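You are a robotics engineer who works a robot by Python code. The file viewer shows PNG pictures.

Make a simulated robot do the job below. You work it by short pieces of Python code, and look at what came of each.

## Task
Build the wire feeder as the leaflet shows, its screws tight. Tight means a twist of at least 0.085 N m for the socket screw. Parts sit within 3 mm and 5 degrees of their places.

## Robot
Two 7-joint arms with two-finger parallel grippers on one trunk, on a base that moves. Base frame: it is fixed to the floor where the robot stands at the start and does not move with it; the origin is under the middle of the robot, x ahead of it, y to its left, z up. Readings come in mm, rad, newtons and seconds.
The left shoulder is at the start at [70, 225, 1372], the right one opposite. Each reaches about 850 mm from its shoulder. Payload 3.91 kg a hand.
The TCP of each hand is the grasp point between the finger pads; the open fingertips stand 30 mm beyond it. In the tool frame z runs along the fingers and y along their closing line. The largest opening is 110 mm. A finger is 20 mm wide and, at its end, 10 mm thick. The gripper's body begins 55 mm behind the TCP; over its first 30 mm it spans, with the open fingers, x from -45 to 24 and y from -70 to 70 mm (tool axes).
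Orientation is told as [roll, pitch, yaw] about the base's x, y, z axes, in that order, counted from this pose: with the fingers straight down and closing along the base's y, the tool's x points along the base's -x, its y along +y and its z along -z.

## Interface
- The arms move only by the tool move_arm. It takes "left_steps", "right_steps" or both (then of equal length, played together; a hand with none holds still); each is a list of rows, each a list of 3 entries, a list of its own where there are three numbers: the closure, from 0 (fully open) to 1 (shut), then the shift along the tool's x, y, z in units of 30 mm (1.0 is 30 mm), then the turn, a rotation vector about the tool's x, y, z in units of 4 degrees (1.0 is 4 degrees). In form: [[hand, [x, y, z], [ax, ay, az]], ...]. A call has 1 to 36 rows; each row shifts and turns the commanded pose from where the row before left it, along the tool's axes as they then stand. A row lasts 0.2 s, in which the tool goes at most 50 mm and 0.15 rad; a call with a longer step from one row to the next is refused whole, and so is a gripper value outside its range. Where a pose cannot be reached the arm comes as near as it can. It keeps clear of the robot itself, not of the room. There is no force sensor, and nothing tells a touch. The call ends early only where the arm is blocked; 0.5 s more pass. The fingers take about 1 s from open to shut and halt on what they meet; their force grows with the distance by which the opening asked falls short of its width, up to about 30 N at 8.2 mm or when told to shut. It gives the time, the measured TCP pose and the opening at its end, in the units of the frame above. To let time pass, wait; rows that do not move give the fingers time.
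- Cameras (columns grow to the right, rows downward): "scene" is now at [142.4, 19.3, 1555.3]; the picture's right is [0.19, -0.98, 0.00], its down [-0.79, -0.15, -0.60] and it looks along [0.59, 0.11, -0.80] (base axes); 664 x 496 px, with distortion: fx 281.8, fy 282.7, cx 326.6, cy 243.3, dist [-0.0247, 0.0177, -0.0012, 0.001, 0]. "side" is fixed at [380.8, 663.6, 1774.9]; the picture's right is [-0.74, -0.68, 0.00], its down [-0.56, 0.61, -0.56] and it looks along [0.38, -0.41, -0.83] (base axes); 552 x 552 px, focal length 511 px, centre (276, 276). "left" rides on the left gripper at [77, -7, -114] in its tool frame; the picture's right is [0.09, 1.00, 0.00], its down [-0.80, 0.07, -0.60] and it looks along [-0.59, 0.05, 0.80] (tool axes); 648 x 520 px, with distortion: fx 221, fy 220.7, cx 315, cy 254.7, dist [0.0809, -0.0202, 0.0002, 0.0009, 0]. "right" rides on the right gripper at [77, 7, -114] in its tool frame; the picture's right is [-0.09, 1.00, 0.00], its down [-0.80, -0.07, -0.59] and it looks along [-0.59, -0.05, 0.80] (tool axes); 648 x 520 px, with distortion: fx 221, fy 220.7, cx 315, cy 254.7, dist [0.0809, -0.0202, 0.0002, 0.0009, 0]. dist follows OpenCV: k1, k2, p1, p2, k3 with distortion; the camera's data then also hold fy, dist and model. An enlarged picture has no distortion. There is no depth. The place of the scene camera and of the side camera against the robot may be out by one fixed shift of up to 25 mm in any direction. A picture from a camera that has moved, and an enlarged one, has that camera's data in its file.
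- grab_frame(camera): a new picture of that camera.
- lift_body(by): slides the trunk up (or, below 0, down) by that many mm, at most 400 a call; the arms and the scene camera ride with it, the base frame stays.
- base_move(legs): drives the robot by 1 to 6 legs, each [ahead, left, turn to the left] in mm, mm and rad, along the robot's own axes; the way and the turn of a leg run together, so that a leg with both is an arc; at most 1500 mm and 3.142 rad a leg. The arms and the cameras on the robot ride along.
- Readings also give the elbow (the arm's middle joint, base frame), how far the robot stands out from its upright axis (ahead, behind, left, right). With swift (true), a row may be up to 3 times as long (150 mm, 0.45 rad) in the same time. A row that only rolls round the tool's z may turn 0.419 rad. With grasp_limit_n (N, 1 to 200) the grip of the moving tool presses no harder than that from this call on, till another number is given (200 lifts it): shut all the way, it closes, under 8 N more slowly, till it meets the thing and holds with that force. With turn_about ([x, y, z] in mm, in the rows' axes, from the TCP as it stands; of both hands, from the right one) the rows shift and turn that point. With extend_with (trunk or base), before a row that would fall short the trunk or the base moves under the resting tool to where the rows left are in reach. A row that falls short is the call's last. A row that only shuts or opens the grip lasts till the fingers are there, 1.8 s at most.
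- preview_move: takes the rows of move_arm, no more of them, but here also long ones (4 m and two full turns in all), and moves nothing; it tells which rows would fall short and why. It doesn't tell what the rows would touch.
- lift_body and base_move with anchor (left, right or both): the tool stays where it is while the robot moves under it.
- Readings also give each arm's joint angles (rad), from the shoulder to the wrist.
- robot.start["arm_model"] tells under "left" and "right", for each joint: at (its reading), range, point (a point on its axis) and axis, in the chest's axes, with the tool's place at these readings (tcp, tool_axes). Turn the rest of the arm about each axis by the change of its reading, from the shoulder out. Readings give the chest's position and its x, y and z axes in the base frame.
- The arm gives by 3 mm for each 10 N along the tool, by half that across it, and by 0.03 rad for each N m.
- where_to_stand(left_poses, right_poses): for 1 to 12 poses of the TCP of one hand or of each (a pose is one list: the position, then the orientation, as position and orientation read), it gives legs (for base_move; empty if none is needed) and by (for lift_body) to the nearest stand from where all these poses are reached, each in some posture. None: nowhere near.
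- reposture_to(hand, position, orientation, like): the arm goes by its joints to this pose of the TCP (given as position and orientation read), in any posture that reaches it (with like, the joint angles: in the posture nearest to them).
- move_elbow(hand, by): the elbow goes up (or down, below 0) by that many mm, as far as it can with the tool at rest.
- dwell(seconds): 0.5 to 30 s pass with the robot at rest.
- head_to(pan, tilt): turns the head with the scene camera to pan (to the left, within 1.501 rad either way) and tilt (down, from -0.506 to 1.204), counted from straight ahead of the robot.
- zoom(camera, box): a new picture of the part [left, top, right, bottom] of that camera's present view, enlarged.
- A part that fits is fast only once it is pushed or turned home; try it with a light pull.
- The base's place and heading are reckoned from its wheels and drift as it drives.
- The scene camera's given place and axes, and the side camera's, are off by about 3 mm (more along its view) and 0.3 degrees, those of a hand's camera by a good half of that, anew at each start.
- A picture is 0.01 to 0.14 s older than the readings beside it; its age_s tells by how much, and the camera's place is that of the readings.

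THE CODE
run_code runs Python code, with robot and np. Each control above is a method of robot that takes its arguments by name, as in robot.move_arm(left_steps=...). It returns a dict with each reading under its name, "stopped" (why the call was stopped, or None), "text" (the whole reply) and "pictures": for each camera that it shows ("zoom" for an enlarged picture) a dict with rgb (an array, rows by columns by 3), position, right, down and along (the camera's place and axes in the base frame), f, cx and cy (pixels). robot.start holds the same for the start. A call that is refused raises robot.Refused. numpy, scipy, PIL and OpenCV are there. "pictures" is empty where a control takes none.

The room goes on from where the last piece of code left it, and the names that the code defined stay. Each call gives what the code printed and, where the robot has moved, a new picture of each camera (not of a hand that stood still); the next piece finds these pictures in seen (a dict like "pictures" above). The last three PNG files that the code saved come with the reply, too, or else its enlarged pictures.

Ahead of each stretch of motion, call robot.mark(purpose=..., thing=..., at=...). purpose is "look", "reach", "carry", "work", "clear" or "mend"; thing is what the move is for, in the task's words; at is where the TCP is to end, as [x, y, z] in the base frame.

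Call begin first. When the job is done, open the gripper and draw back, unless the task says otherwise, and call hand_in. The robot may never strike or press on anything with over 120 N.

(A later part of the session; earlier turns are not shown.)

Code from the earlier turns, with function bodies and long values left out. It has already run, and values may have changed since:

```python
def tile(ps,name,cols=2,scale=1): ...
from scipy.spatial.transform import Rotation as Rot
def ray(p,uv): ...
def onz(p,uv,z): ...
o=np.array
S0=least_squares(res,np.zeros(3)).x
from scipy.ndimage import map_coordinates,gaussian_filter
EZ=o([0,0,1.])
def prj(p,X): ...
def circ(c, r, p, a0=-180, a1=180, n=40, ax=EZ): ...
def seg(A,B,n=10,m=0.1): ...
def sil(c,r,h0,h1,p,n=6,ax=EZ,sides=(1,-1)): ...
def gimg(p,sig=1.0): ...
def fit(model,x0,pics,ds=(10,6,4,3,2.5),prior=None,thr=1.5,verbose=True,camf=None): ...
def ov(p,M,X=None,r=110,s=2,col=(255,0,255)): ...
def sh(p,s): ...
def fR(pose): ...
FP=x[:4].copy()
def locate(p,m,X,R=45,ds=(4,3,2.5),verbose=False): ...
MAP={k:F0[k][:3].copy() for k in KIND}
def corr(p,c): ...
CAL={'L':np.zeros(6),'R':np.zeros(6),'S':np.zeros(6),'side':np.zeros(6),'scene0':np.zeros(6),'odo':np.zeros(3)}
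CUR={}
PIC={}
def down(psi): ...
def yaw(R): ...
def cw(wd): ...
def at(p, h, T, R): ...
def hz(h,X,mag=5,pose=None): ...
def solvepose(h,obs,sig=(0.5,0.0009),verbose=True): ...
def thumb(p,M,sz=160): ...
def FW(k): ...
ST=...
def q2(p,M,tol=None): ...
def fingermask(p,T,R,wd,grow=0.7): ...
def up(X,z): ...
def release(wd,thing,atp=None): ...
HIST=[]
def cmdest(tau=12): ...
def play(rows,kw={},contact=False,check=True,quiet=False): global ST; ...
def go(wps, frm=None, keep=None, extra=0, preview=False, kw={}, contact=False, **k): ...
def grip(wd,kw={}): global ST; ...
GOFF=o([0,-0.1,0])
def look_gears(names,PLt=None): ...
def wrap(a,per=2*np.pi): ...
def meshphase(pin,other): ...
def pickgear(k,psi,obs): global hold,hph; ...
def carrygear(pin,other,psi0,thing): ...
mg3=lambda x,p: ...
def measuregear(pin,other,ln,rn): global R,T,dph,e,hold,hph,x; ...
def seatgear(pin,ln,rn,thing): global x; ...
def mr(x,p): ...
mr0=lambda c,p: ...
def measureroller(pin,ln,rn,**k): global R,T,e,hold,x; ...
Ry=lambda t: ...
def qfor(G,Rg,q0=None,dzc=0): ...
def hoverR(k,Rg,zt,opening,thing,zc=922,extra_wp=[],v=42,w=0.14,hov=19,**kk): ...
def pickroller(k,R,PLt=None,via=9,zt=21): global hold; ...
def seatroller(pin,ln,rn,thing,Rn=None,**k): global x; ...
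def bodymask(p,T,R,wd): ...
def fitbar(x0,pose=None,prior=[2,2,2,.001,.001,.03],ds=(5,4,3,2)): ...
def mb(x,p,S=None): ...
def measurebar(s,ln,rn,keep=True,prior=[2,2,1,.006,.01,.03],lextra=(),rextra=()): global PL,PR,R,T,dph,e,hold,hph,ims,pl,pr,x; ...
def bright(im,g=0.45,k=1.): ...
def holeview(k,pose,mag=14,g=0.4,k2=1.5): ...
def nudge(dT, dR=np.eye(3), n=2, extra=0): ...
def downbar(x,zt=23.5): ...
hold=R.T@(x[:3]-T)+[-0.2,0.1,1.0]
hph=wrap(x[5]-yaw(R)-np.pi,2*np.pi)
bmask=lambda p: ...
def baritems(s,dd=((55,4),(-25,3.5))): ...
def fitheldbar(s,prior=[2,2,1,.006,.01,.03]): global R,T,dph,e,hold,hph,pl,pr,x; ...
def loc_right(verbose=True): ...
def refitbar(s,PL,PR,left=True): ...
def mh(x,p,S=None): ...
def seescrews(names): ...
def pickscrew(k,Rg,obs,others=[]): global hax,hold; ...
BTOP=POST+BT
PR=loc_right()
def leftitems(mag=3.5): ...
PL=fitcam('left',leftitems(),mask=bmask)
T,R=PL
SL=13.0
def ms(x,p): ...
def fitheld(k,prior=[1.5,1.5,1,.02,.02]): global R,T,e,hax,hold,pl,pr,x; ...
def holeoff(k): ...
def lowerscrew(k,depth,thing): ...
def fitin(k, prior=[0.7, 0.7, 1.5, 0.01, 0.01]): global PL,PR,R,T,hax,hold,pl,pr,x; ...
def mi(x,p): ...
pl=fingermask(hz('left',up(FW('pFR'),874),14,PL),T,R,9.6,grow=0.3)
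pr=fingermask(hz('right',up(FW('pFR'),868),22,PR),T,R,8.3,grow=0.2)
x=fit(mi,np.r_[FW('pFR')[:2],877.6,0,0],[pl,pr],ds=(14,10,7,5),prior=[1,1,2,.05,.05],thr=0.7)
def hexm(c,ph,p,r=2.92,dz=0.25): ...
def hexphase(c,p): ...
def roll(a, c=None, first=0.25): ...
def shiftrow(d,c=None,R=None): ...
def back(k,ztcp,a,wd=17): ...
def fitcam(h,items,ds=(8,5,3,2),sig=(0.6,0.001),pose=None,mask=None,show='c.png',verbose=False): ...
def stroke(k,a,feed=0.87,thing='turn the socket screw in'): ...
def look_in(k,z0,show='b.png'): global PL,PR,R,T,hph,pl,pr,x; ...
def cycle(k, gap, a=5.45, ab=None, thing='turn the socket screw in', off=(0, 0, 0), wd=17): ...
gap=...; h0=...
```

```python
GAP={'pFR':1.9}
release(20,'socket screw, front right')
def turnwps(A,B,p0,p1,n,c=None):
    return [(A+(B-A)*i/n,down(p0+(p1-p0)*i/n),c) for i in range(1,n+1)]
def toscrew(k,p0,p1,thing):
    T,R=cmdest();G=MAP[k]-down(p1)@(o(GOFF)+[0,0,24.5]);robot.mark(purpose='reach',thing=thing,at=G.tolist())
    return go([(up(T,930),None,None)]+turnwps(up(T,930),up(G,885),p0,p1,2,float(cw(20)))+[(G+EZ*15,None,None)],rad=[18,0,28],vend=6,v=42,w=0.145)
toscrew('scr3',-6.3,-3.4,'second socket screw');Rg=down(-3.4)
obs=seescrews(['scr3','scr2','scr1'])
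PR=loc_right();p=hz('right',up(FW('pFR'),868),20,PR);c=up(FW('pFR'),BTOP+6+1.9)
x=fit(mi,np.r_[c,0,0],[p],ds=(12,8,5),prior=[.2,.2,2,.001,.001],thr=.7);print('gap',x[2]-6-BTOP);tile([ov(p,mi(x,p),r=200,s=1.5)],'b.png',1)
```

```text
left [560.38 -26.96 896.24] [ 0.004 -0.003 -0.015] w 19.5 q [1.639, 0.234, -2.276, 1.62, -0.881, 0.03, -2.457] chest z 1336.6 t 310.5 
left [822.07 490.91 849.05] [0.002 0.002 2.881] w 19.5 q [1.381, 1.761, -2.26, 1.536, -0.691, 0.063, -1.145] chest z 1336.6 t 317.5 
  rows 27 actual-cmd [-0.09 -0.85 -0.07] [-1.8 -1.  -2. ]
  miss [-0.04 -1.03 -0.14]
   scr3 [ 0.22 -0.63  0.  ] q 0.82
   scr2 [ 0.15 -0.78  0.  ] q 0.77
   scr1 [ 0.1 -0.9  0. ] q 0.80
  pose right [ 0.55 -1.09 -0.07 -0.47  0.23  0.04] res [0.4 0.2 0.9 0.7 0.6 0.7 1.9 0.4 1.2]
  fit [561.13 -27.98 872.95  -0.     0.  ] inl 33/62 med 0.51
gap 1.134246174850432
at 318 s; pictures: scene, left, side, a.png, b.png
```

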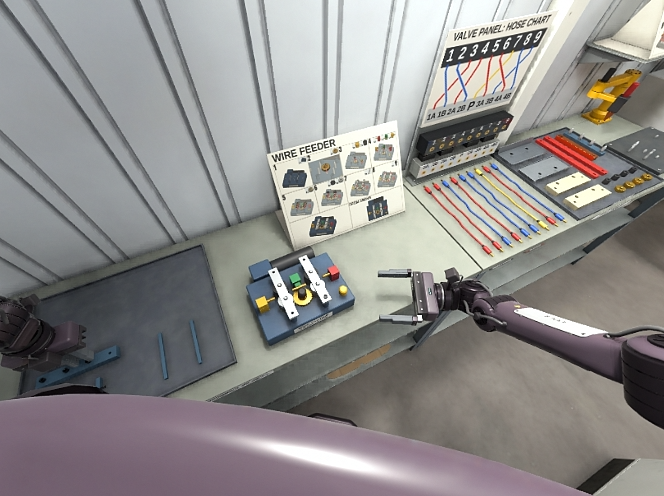

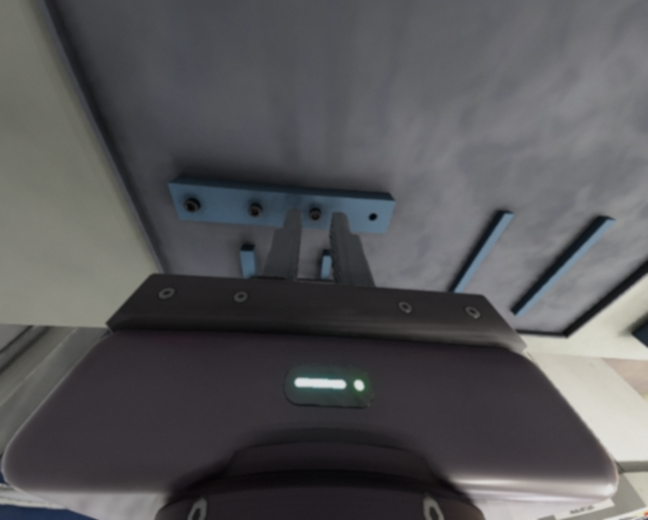

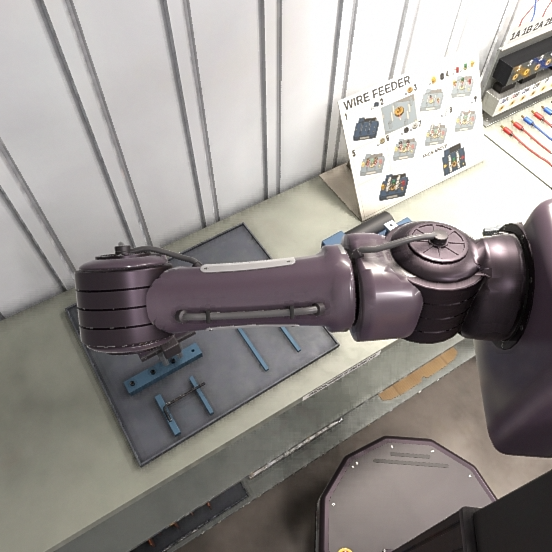

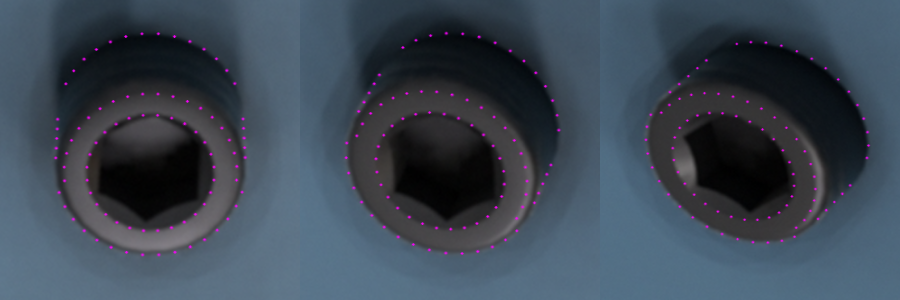

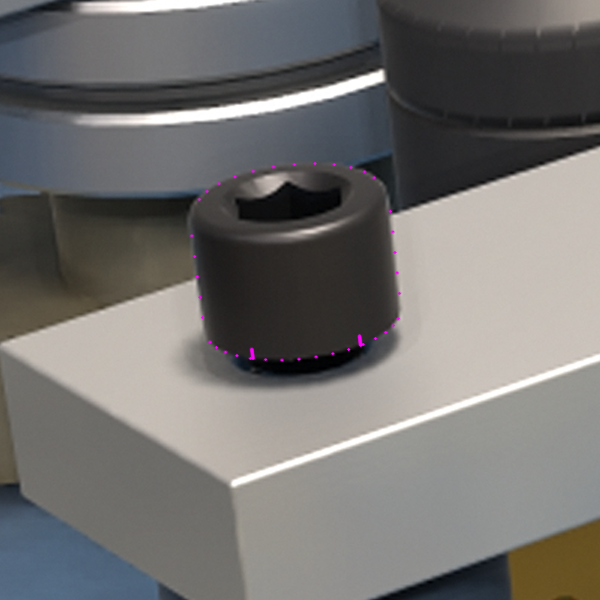

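```python
GAP['pFR']=1.5
def pickscrew(k,Rg,obs,others=[],zt=24.4):
    global hold,hax
    PLt=solvepose('left',obs);p=hz('left',MAP[k],8,PLt);X=locate(p,mh,MAP[k],20,ds=(4,3,2))
    G=X-Rg@(o(GOFF)+[0,0,zt])
    go([(G+EZ*7,Rg,None),(G,None,None)],frm=PLt,keep=0.6,v=8,acc=4,vend=2.5,rad=4)
    PL=solvepose('left',seescrews([k]+others));T,R=PL
    p=fingermask(hz('left',X,8,PL),T,R,ST['left_width']);X=locate(p,mh,X,20,ds=(4,3,2));e=R.T@(X-T);print('  before closing',e.round(2))
    assert np.abs(e[:2]).max()<2 and e[2]<26.3
    grip(0)
    PL=solvepose('left',seescrews(others)) if others else CUR['left'];T,R=PL
    p=fingermask(hz('left',X,9,PL),T,R,ST['left_width']);X=locate(p,mh,X,20,ds=(4,3,2));hold=R.T@(X-T);hax=R.T@EZ;print('  in hand',hold.round(2),'q %.2f'%q2(p,mh(X,p)))
    tile([thumb(p,mh(X,p),400),ov(p,mh(X,p)[:1],X=X,r=200,s=1)],'a.png',2)
def carryscrew(k,p0,p1,thing):
    T,R=cmdest();Rt=down(p1);H=up(FW(k),BTOP+3.5+6+SL)-Rt@hold;robot.mark(purpose='carry',thing=thing,at=H.tolist())
    A=up(T,925);B=up(H,940)
    return go([(up(T,T[2]+22),None,None)]+[(A,down(p0+(p1-p0)*0.12),None)]+turnwps(A,B,p0+(p1-p0)*0.12,p1,2)+[(H,None,None)],rad=[0,35,0,16],vend=5,v=42,w=0.145)
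pickscrew('scr3',Rg,obs,['scr2','scr1'])
assert 7<ST['left_width']<10.5
carryscrew('pRR',-3.4,-0.5,'second socket screw to the rear right hole')
PR=loc_right();PL=fitcam('left',[it for it in leftitems()],mask=bmask,show='c.png')
fitheld('pRR');print([ (k,ST[k]) for k in ST if 'elbow' in k])
```

```text
pose left [ 0.01  0.6   0.4   0.12 -0.01 -0.08] res [0.2 0.2 0.3]
left [821.49 491.71 833.32] [0.002 0.001 2.881] w 19.5 q [1.405, 1.709, -2.354, 1.499, -0.62, 0.082, -1.115] chest z 1337.9 t 319.6 stopped in row 4 (left hand): the arm was blocked; the commanded pose is now the measured one
  rows 4 actual-cmd [-0.6  -0.39 -0.48] [-2.8 -0.5 -3.8]
time_s: 319.6
left_position: [821.0, 492.2, 833.0]
left_orientation: [0.001, 0.0, 2.881]
left_width: 19.5
left_joint angles: [1.405, 1.709, -2.354, 1.499, -0.62, 0.082, -1.115]
left_elbow: [661.8, 572.0, 1328.3]
right_position: [454.3, -150.4, 878.2]
right_orientation: [-0.029, 1.464, -2.386]
right_width: 109.5
right_joint angles: [0.866, 0.572, -1.854, 0.902, 0.272, 1.237, -2.178]
right_elbow: [105.8, -167.1, 1162.9]
left joints allow a turn about the tool's z of: [1.92, -4.189]
trunk travel left (down, up): [-833.0, 107.0]
robot x, y, heading: [230.4, 274.4, -0.893]
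stands out: [550.0, 265.0, 675.0, 440.0]
chest position: [233.3, 272.0, 1337.9]
chest axes: [[0.6255, -0.7802, -0.0028], [0.7802, 0.6255, -0.0014], [0.0028, -0.0014, 1.0]]
head pan, tilt: [0.187, 0.923]
stopped in row 4 (left hand): the arm was blocked; the commanded pose is now the measured one
  miss [-0.63 -0.22 -0.77]
   scr3 [ 0.21 -0.47  0.  ] q 0.72
   scr2 [ 0.13 -0.58  0.  ] q 0.82
   scr1 [ 0.09 -0.59  0.  ] q 0.80
  pose left [-0.04  0.45  0.22 -0.01  0.01 -0.1 ] res [0.3 0.3 0.2]
  before closing [ 0.76 -0.13 23.85]
left [821.71 491.82 833.23] [ 0.002 -0.     2.881] w 8.3 q [1.403, 1.707, -2.354, 1.496, -0.621, 0.084, -1.114] chest z 1337.9 t 320.6 
   scr2 [ 0.13 -0.59  0.  ] q 0.80
   scr1 [ 0.09 -0.55  0.  ] q 0.80
  pose left [-0.04  0.47  0.14  0.03  0.01  0.  ] res [0.4 0.2]
  in hand [ 0.57 -0.01 23.68] q 0.38
left [683.55 -57.71 912.88] [-0.001 -0.003 -0.504] w 8.2 q [1.365, 0.438, -1.778, 1.223, -1.225, -0.082, 2.752] chest z 1336.5 t 327.1 
  rows 27 actual-cmd [-1.82  0.1   0.64] [-1.6 -1.6 -2.9]
  miss [-2.44  0.19  0.87]
  pose right [-0.5  -0.2   0.28  0.33 -0.31  0.62] res [0.3 0.6 0.9 0.2 0.2 0.9 0.3 0.1 1.1]
  fit [683.41 -56.6  888.48  -0.01   0.01] inl 78/194 med 0.58
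  TCP [683.71 -56.69 912.57] in hand [ 0.36 -0.06 24.09] lean [-0.014  0.008] tip to bore (z: to bar top) [-2.22  0.77  3.66]
[('left_elbow', [704.0, 214.9, 1278.3]), ('right_elbow', [104.7, -168.0, 1165.0])]
at 327 s; pictures: scene, left, side, a.png, c.png, b.png
```

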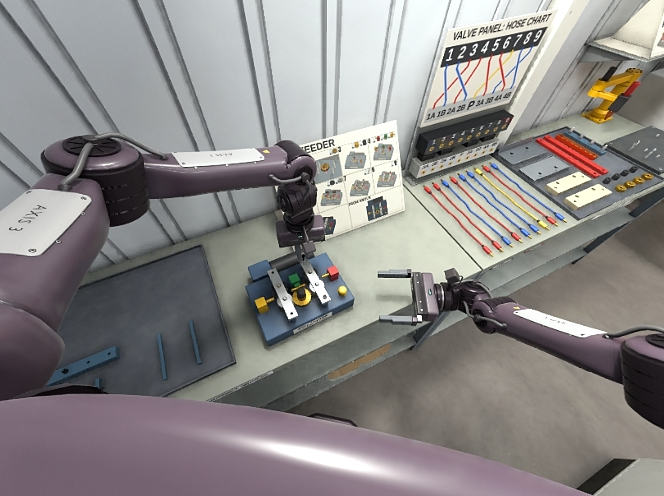

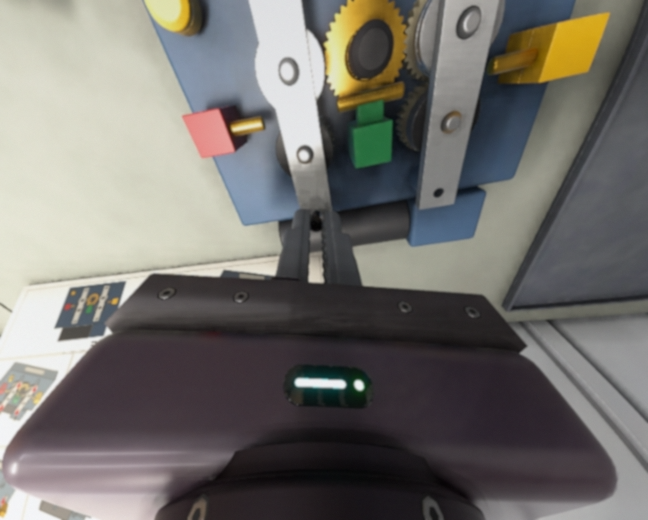

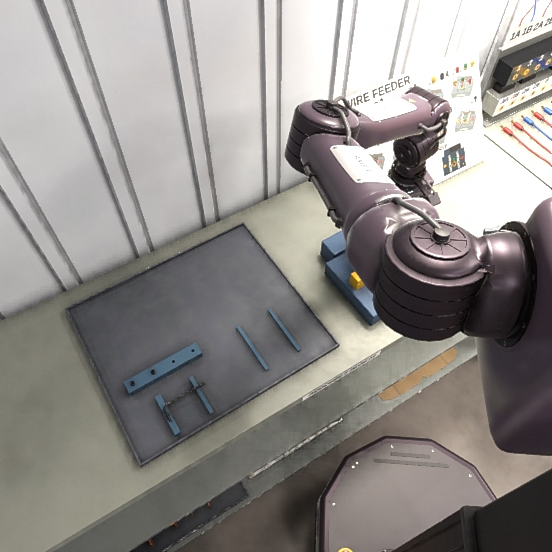

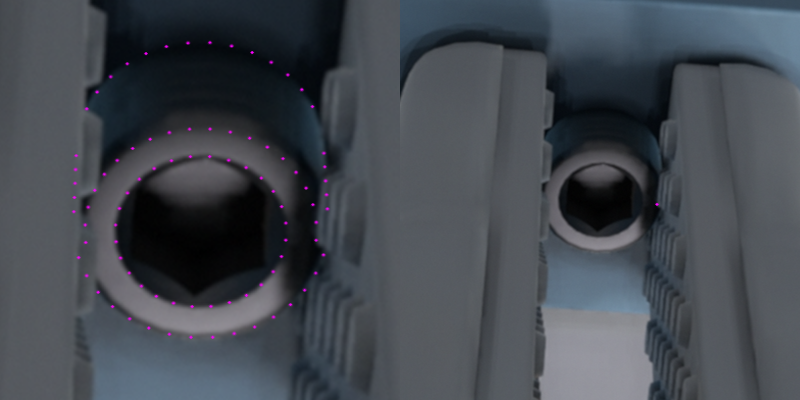

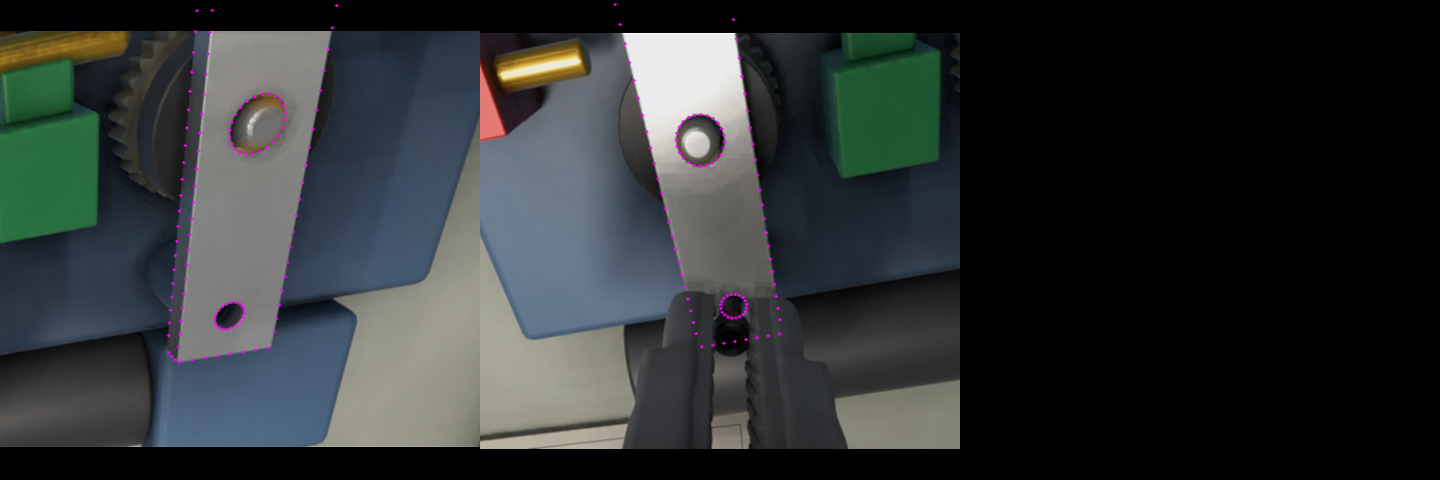

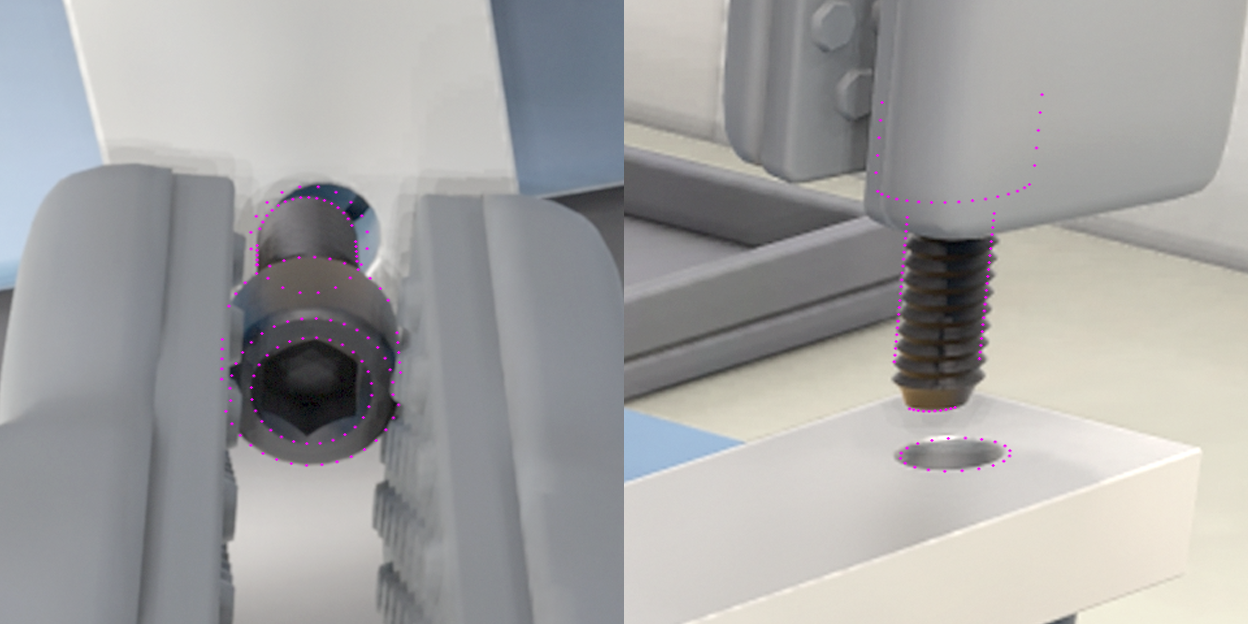

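```python
HIST[:]=HIST[-2:];HIST[0][4]=0.7
print((cmdest()[0]-T).round(2),holeoff('pRR'))
lowerscrew('pRR',1.3,'second socket screw into the rear right hole')
look_in('pRR',BTOP+6+5.1)
```

```text
[-0.23 -0.99  0.26] [0.137 0.819 0.   ]
left [686.   -57.95 901.22] [-0.001 -0.003 -0.506] w 8.2 q [1.344, 0.422, -1.785, 1.183, -1.203, -0.084, 2.728] chest z 1337.8 t 328.4 
  rows 6 actual-cmd [ 0.13 -0.75  1.67] [-2.1 -2.7 -2. ]
  miss [ 0.02 -0.82  1.62]
  TCP-bore [0.16 0.13] cmd-bore [0.39 0.44] tips over bar 4.96 press 1.23 head in hand [ 0.18  0.05 24.15] gap 4.81 hex -24.2 deg, to hand 4.7
at 328 s; pictures: scene, left, side, b.png
```

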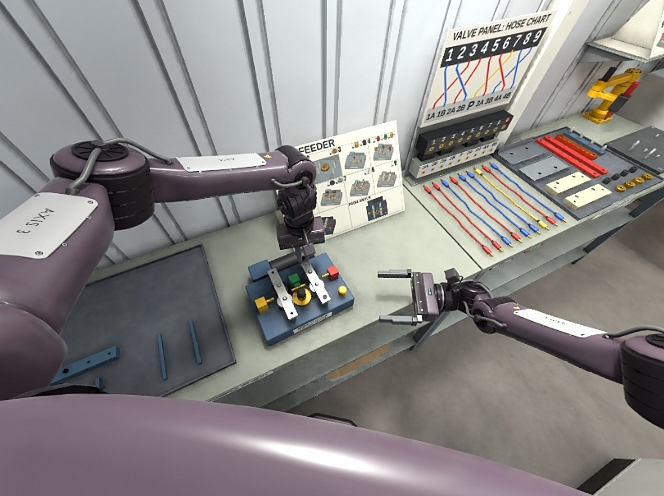

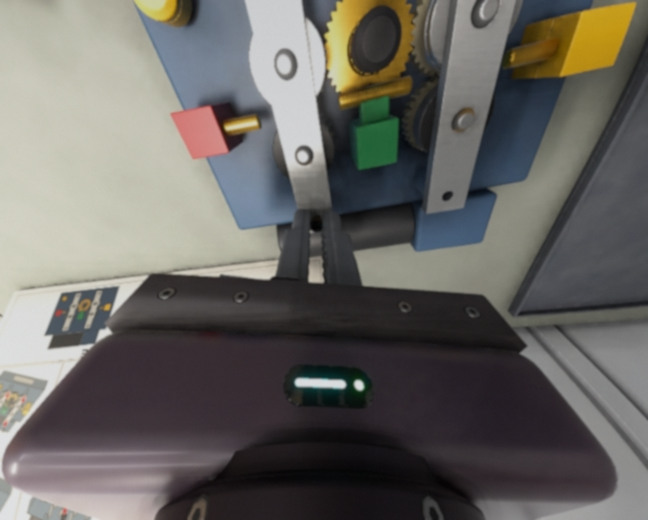

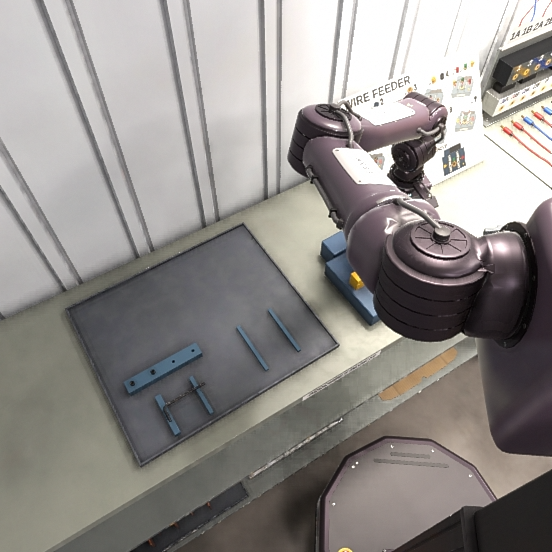

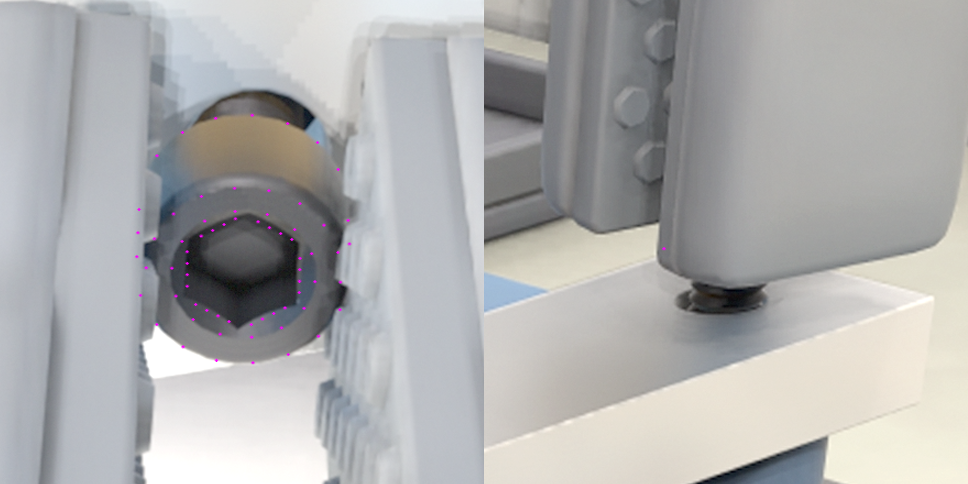

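```python
sc=robot.grab_frame(camera='scene')['pictures']['scene'];sd=robot.grab_frame(camera='side')['pictures']['side']
sc=corr(sh(sc,S0),CAL['S']);sd=corr(sh(sd,S0),CAL['side'])
def tri(obs):
    A=np.zeros((3,3));b=np.zeros(3)
    for p,uv in obs:
        d=ray(p,o([uv],float))[0];d/=np.linalg.norm(d);M=np.eye(3)-np.outer(d,d);A+=M;b+=M@p['position']
    return np.linalg.solve(A,b)
Fr=fR(FP)
for nm,X in [('BL',onz(sc,o([[292,249.]]),782)[0]),('BR',onz(sc,o([[405,211.]]),782)[0]),('TL',tri([(sc,(266,153)),(sd,(338,100))])),('TR',tri([(sc,(396,120)),(sd,(467,56))]))]:print(nm,X.round(0),(Fr.T@(X-FP[:3])).round(0))
```

```text
BL [788. -85. 782.] [ 48. 191. -44.]
BR [ 662. -489.  782.] [470. 161. -44.]
TL [ 922. -126. 1046.] [ 57. 330. 220.]
TR [ 830. -554. 1009.] [494. 339. 182.]
at 328 s; pictures: none, as the robot has not moved
```

```python
def hexm(c,ph,p,r=2.9,dr=0.):
    V=[o([r*np.cos(ph+i*np.pi/3),r*np.sin(ph+i*np.pi/3),0]) for i in range(7)]
    M=np.vstack([seg(V[i],V[i+1],8,.08) for i in range(6)]);rho=np.linalg.norm(M[:,:2],axis=1)
    M[:,2]=-(3.2-rho);M[:,:2]*=((rho+dr)/rho)[:,None];M[:,:3]+=c;return M
def hexphase(c,p):
    q=dict(p);q['rgb']=bright(p['rgb'],.55,1.5)
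    for kk in [k for k in q if k.startswith('_g')]:q.pop(kk)
    G=gimg(q,1.5).mean(2);phs=np.radians(np.arange(0,60,1.));best=(-9,0,None)
    sh_=o([(i,j) for i in(-4,-2,0,2,4) for j in(-4,-2,0,2,4)],float)
    for ph in phs:
        a=prj(q,hexm(c,ph,q,dr=.13)[:,:3]);b=prj(q,hexm(c,ph,q,dr=-.13)[:,:3])
        A=a[None]+sh_[:,None];B=b[None]+sh_[:,None]
        d=map_coordinates(G,[A[...,1],A[...,0]],order=1)-map_coordinates(G,[B[...,1],B[...,0]],order=1);s=(np.sign(d)*np.sqrt(np.abs(d))).mean(1)
        if s.max()>best[0]:best=(s.max(),ph,sh_[s.argmax()])
    return wrap(best[1],np.pi/3),q
TW=[]
def twist():
    Rc=cmdest()[1];w=Rot.from_matrix(PL[1]@Rc.T).as_rotvec()[2]*1000;TW.append(w);return w
look_in('pRR',BTOP+6+5.0,'a.png');h0=hph
C=cmdest()[0];robot.mark(purpose='work',thing='turn the second socket screw in',at=up(FW('pRR'),T[2]-0.87).tolist())
play(shiftrow(up(FW('pRR'),C[2]-0.4)-C)+roll(5.45),contact=True)
gap=4.13;look_in('pRR',BTOP+6+gap);print('slip mod 60: %.1f'%np.degrees(wrap(hph-(h0-5.45),np.pi/3)),'wrist lag %.1f mrad'%twist());print([ (k,ST[k]) for k in ST if 'elbow' in k])
```

```text
TCP-bore [0.15 0.13] cmd-bore [0.39 0.44] tips over bar 4.96 press 1.23 head in hand [ 0.18  0.05 24.16] gap 4.80 hex -27.0 deg, to hand 2.0
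left [684.88 -58.19 900.09] [-0.003 -0.004  0.328] w 8.2 q [1.583, 0.318, -2.253, 1.264, -0.916, 0.194, -2.48] chest z 1340.5 t 331.8 
  rows 15 actual-cmd [-0.6  -0.55  0.94] [-1.8 -4.9 -0.8]
  TCP-bore [0.16 0.2 ] cmd-bore [-0. -0.] tips over bar 4.32 press 0.99 head in hand [ 0.32  0.01 23.81] gap 4.52 hex 21.0 deg, to hand 2.2
slip mod 60: 0.3 wrist lag -1.7 mrad
[('left_elbow', [692.8, 181.5, 1328.7]), ('right_elbow', [108.3, -163.8, 1163.0])]
at 332 s; pictures: scene, left, side, a.png, b.png
```

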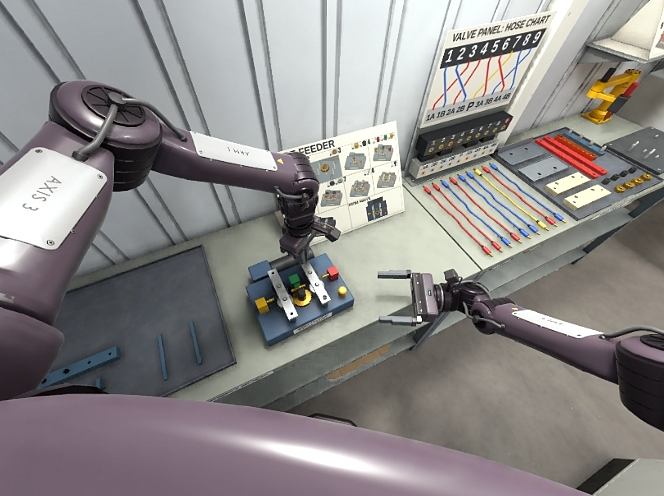

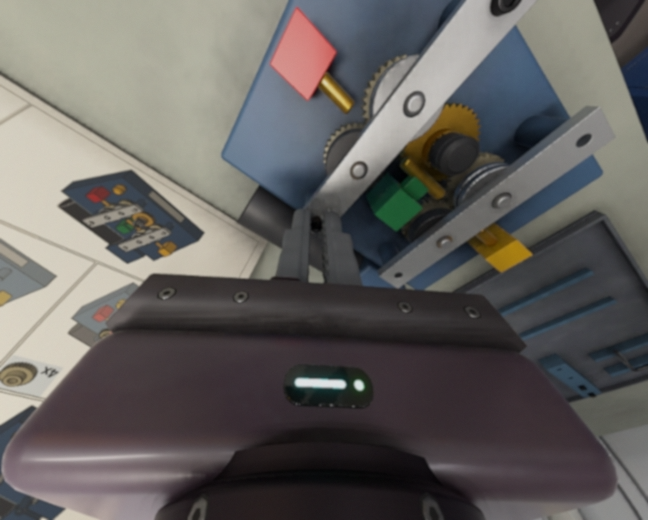

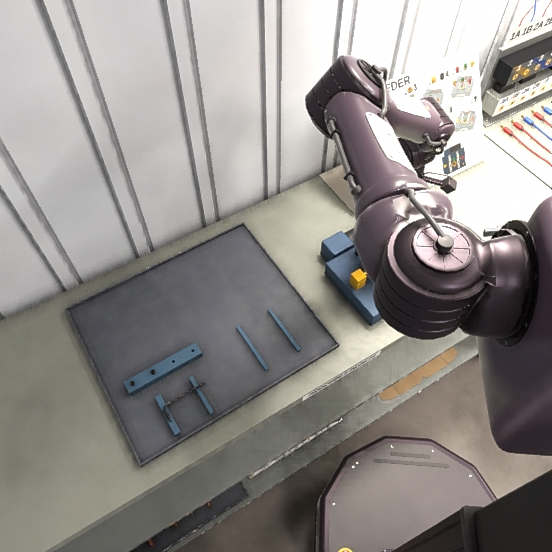

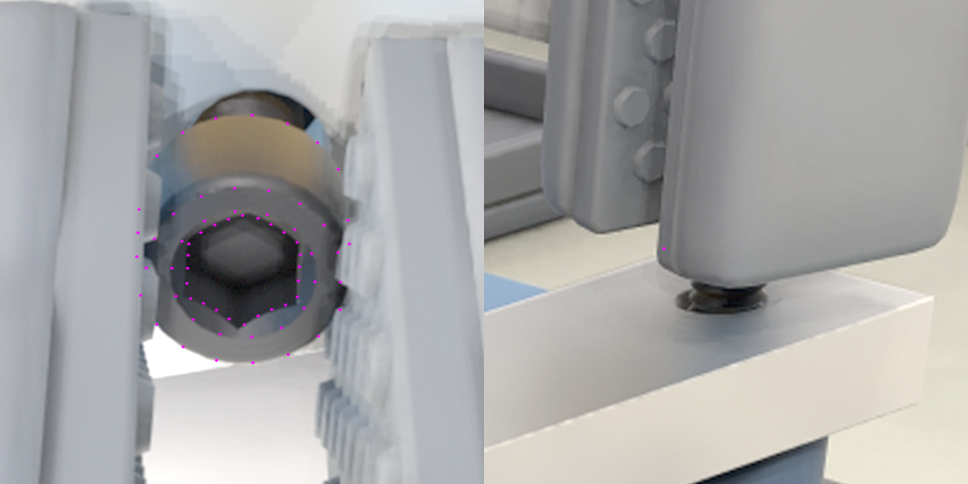

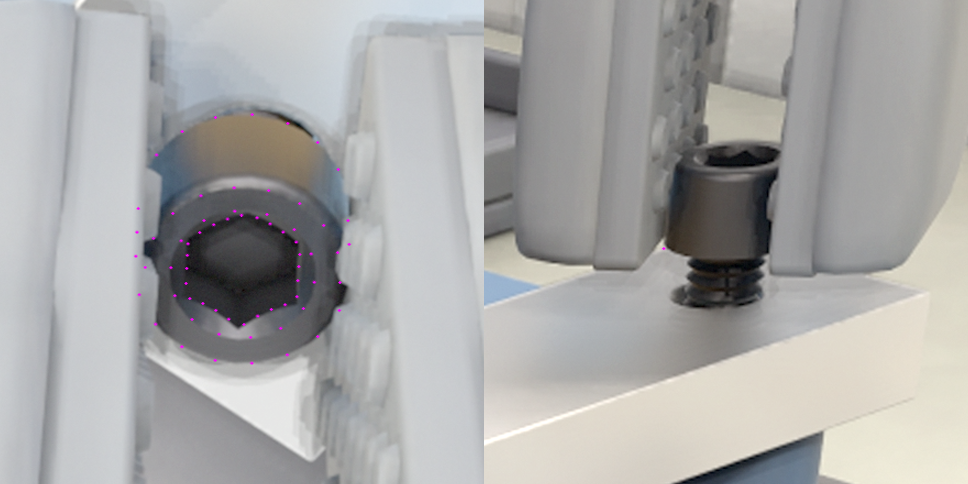

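```python
def rgap(k,gap,show=None):
    # the head's height over the bar, both from the right camera
    global PR
    PR=loc_right(False);T,R=PL;c=up(FW(k),BTOP+6+gap);wd=ST['left_width'];s=k[2]
    p=fingermask(hz('right',c-EZ*7,np.linalg.norm(c-PIC['right']['position'])/20,PR),T,R,wd,grow=0.3)
    def m(x,p):
        c=o(x[:3]);return np.vstack([circ(c-EZ*5.9,4.8,p,-80,80,20),sil(c,4.9,-5.5,-0.9,p,6),circ(c,4.5,p,100,260,16)])
    x=fit(m,c,[p],ds=(16,10,6,4),prior=[.15,.15,3],thr=.7,verbose=False);q=q2(p,m(x,p))
    if show:tile([ov(p,m(x,p),r=200,s=1.3)],show,1)
    return x[2]-6-BTOP+0.25,q
PR=loc_right();PLb=fitcam('left',baritems('L',((45,3.5),(-50,3.5))),mask=bmask,show=None);refitbar('R',PLb,PR)
print(rgap('pRR',4.13,'a.png'))
def run(k,gap,n,a=5.45,thing='turn the socket screw in'):
    for i in range(n):
        h0=hph;r=cycle(k,gap,a,thing=thing);gap-=a/2/np.pi
        look_in(k,BTOP+6+max(gap,0));s=np.degrees(wrap(hph-(h0-a),np.pi/3))
        print('counted gap %.2f'%gap,'right camera: %.2f (q %.2f)'%rgap(k,max(gap,0)),'slip mod 60: %.1f'%s,'wrist lag %.1f mrad'%twist())
        if abs(s)>8 or r['stopped']:break
    return gap
gap=run('pRR',4.13,4,thing='turn the second socket screw in')
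```

```text
pose right [-0.36 -0.22 -0.33 -0.14  0.29  0.16] res [0.6 0.2 0.7 0.4 0.3 0.5 0.4 0.7 0.2]
  fit [623.36 -42.13 865.53   0.    -0.    -0.23] inl 304/942 med 0.47
  bar R [array([ 0.12,  0.5 , -0.29]), array([ 0.21,  0.98, -0.29])]
(np.float64(4.230863232794491), np.float64(0.2916666666666667))
left [684.52 -57.99 898.26] [-0.     0.002  0.327] w 8.4 q [1.571, 0.326, -2.225, 1.258, -0.937, 0.187, -2.496] chest z 1338.8 t 339.5 
  rows 31 actual-cmd [-0.96 -0.35 -0.02] [-0.4  1.4 -2. ]
  TCP-bore [-0.27  0.14] cmd-bore [-0. -0.] tips over bar 2.77 press 0.31 head in hand [-0.23 -0.03 23.09] gap 3.68 hex 12.0 deg, to hand -6.8
counted gap 3.26 right camera: 3.49 (q 0.27) slip mod 60: 3.3 wrist lag -1.8 mrad
left [686.01 -57.68 896.93] [ 0.003 -0.003  0.33 ] w 8.7 q [1.574, 0.314, -2.244, 1.251, -0.925, 0.195, -2.485] chest z 1338.6 t 347.3 
  rows 31 actual-cmd [ 0.53 -0.04 -0.48] [ 4.3 -2.4  0.3]
  TCP-bore [0.61 0.34] cmd-bore [-0. -0.] tips over bar 1.31 press -0.29 head in hand [ 0.77 -0.02 22.65] gap 2.66 hex 5.0 deg, to hand -13.9
counted gap 2.40 right camera: 2.46 (q 0.27) slip mod 60: 5.3 wrist lag 1.3 mrad
left [685.94 -57.62 895.89] [ 0.001 -0.004  0.329] w 8.8 q [1.583, 0.321, -2.244, 1.265, -0.927, 0.19, -2.482] chest z 1334.9 t 355.2 
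  rows 31 actual-cmd [ 0.46  0.02 -0.66] [ 2.4 -4.4 -0.2]
  TCP-bore [0.88 0.55] cmd-bore [-0. -0.] tips over bar 0.37 press -0.36 head in hand [ 1.14 -0.05 22.68] gap 1.68 hex -6.0 deg, to hand -24.9
counted gap 1.53 right camera: 1.57 (q 0.31) slip mod 60: 1.3 wrist lag 0.4 mrad
left [686.09 -57.5  897.36] [ 0.002 -0.003  0.327] w 8.7 q [1.609, 0.297, -2.302, 1.269, -0.881, 0.229, -2.45] chest z 1336.1 t 363.5 
  rows 32 actual-cmd [0.61 0.15 0.74] [ 3.5 -2.3 -2.2]
  TCP-bore [0.23 0.24] cmd-bore [-0. -0.] tips over bar 1.07 press 0.27 head in hand [ 0.39 -0.02 23.88] gap 1.19 hex -24.0 deg, to hand 17.3
counted gap 0.66 right camera: 0.29 (q 0.27) slip mod 60: -5.7 wrist lag -2.8 mrad
at 364 s; pictures: scene, left, side, a.png, b.png
```

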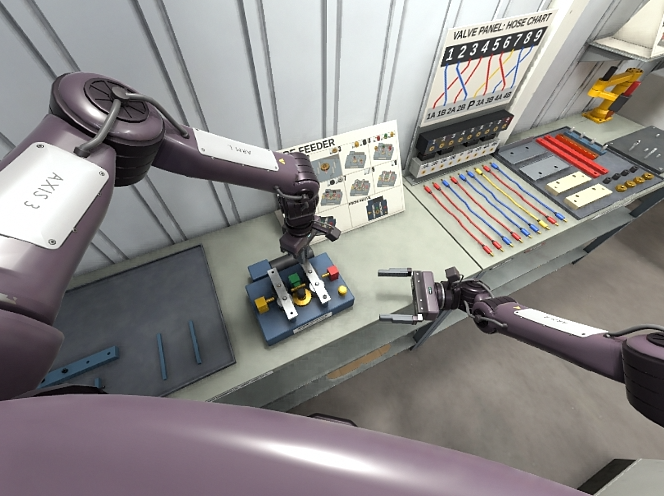

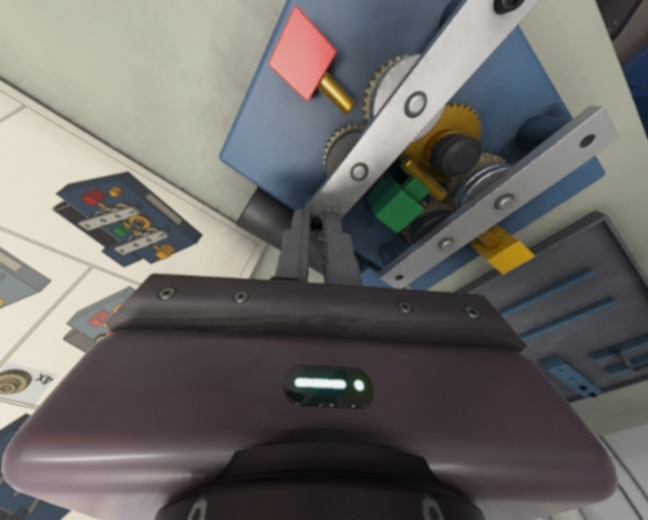

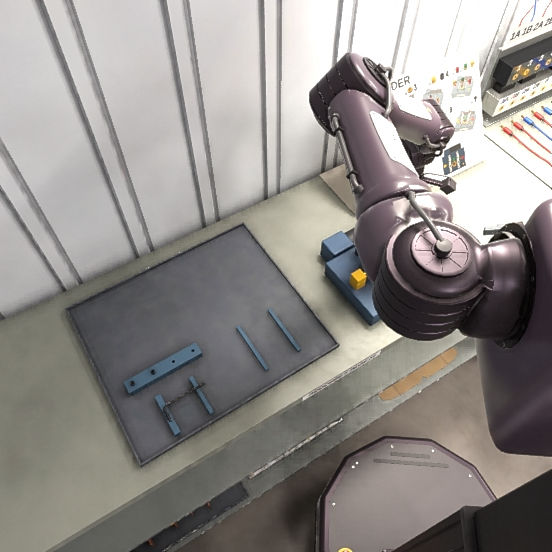

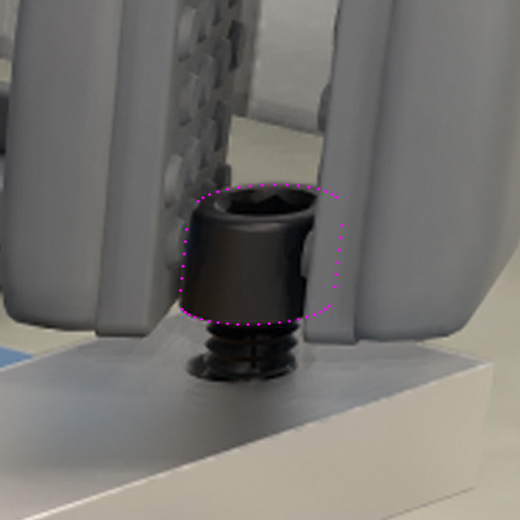

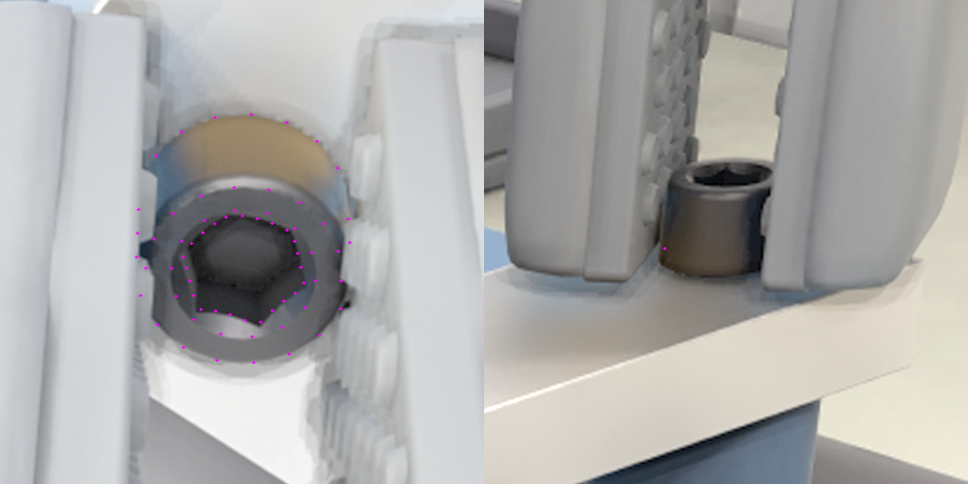

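```python
gap=run('pRR',0.66,1,thing='tighten the second socket screw');rgap('pRR',0,'a.png')
```

```text
left [685.6  -57.88 896.15] [ 0.001 -0.004  0.328] w 8.7 q [1.6, 0.311, -2.276, 1.272, -0.902, 0.213, -2.463] chest z 1333.4 t 371.8 
  rows 32 actual-cmd [ 0.12 -0.24 -0.47] [ 2.2 -3.8 -0.9]
  TCP-bore [-0.01  0.18] cmd-bore [-0. -0.] tips over bar 0.34 press -0.46 head in hand [ 0.16 -0.03 24.17] gap 0.16 hex -23.0 deg, to hand 18.1
counted gap -0.21 right camera: 0.05 (q 0.35) slip mod 60: 13.3 wrist lag 0.3 mrad
at 372 s; pictures: scene, side, b.png, a.png
```

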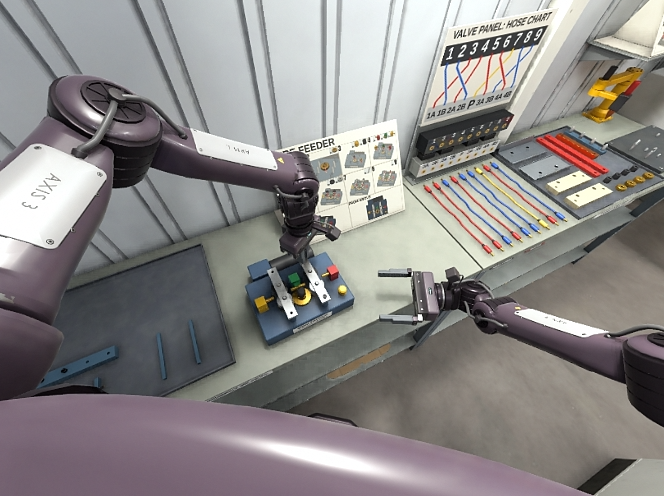

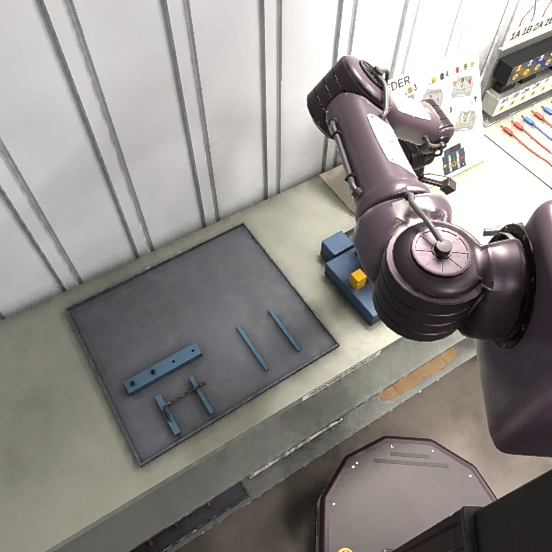

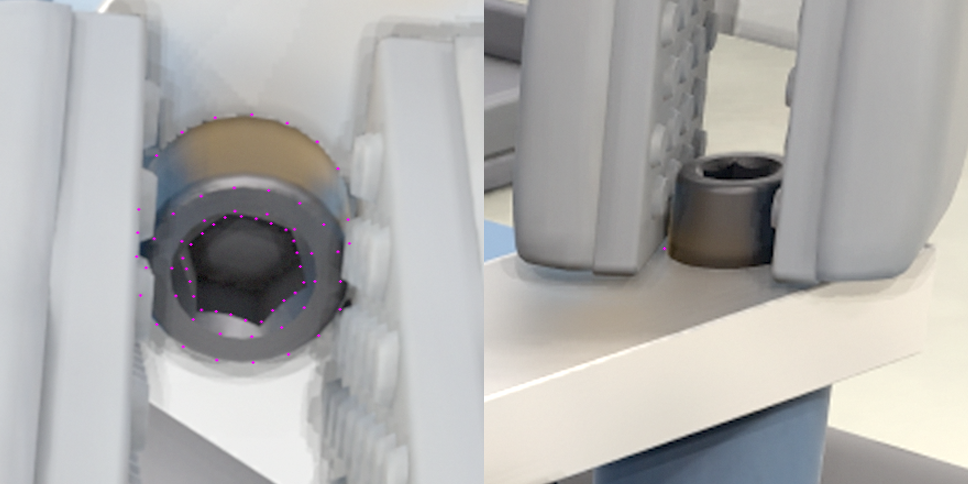

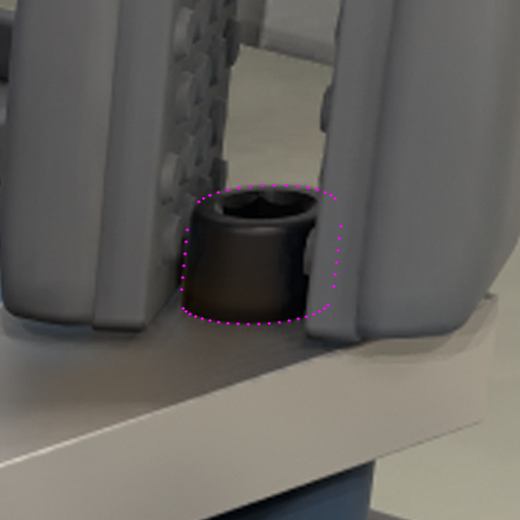

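```python
def snug(k,st=(0.12,0.1,0.06,0.03,0.015,0.008),thing='tighten the socket screw'):
    h0=hph;robot.mark(purpose='work',thing=thing,at=CUR['left'][0].tolist())
    r=play([[1.,[0,0,0],[0,0,float(np.degrees(s)/4)]] for s in st],contact=True)
    look_in(k,BTOP+6);print('hand turned %.1f, screw turned %.1f deg'%(np.degrees(sum(st)),-np.degrees(wrap(hph-h0,np.pi/3))),'wrist lag %.1f mrad'%twist())
snug('pRR',thing='tighten the second socket screw');print(np.round(TW,1))
```

```text
left [685.23 -58.12 895.69] [ 0.003 -0.    -0.002] w 8.7 q [1.637, 0.279, -2.354, 1.285, -0.841, 0.257, -2.74] chest z 1333.3 t 373.1 
  rows 6 actual-cmd [-0.25 -0.47 -0.93] [ 3.3 -0.7  2. ]
  TCP-bore [-0.28  0.19] cmd-bore [-0. -0.] tips over bar 0.24 press -0.56 head in hand [-0.25 -0.02 24.24] gap -0.00 hex -21.0 deg, to hand -20.9
hand turned 19.1, screw turned -2.0 deg wrist lag 2.8 mrad
[-1.7 -1.8  1.3  0.4 -2.8  0.3  2.8]
at 373 s; pictures: scene, left, side, b.png
```

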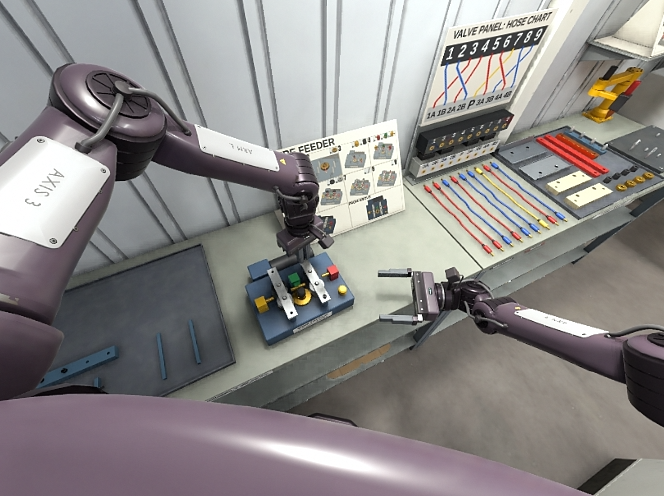

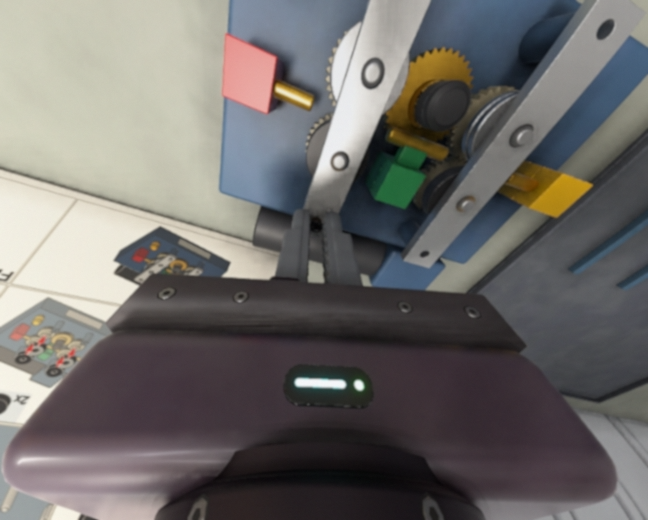

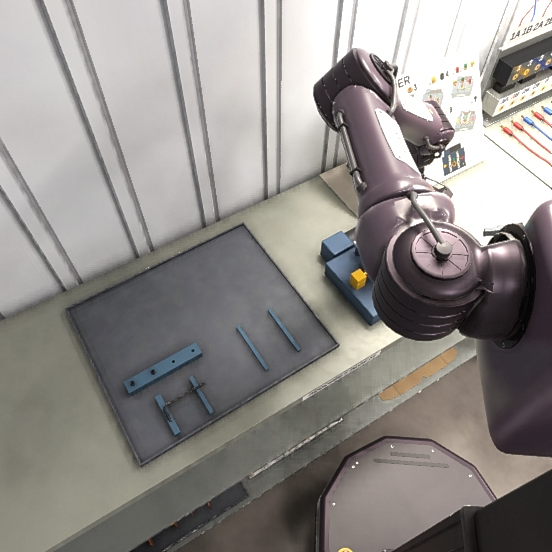

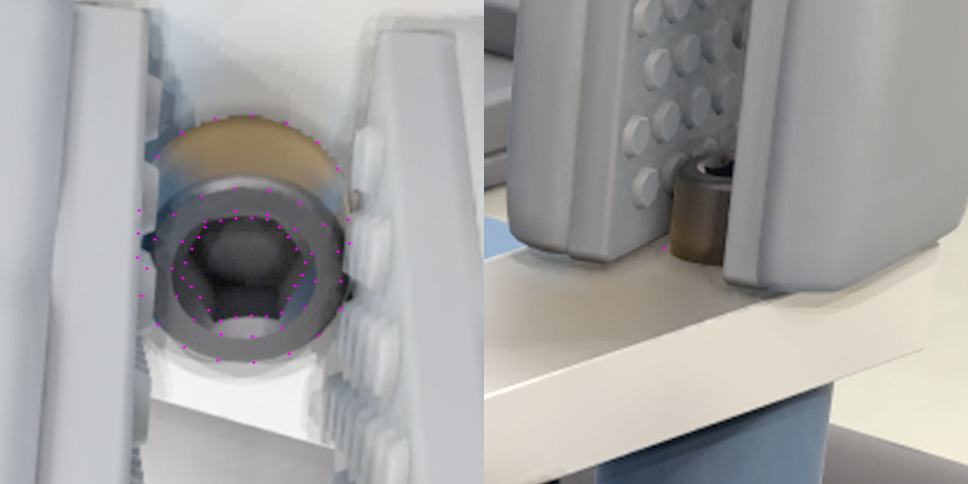

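```python
HEX={'pRR':hph}
def hop(k,p0,p1,ztcp,thing,zc=915):
    T,R=cmdest();G=up(FW(k),ztcp);robot.mark(purpose='reach',thing=thing,at=G.tolist())
    A=up(T,zc);B=up(G,zc)
    return go([(A,down(p0+(p1-p0)*.1),None)]+turnwps(A,B,p0+(p1-p0)*.1,p0+(p1-p0)*.92,3)+[(G,down(p1),None)],rad=[6,0,0,6],v=16,w=0.39,acc=6,vend=2.5,kw={'swift':True})
release(20,'second socket screw')
hop('pFR',-6.285,-0.87,BTOP+1.5+6+24.6,'front right socket screw')
look_in('pFR',BTOP+6+1.5)
```

```text
left [685.42 -58.31 896.03] [ 0.005 -0.    -0.004] w 19.7 q [1.639, 0.279, -2.356, 1.285, -0.841, 0.258, -2.742] chest z 1333.3 t 374.2 
left [561.09 -27.84 896.69] [ 0.003  0.004 -0.87 ] w 19.7 q [1.243, 0.405, -1.716, 1.522, -1.279, -0.288, 2.695] chest z 1339.2 t 378.3 
  rows 18 actual-cmd [ 0.08  0.13 -0.35] [2.6 0.3 0.1]
  miss [ 0.19  0.26 -1.23]
  TCP-bore [0.58 0.59] cmd-bore [0.1  0.13] tips over bar 1.14 press -0.08 head in hand [-0.13 -0.75 23.59] gap 1.55 hex -13.0 deg, to hand -23.2
at 378 s; pictures: scene, left, side, b.png
```

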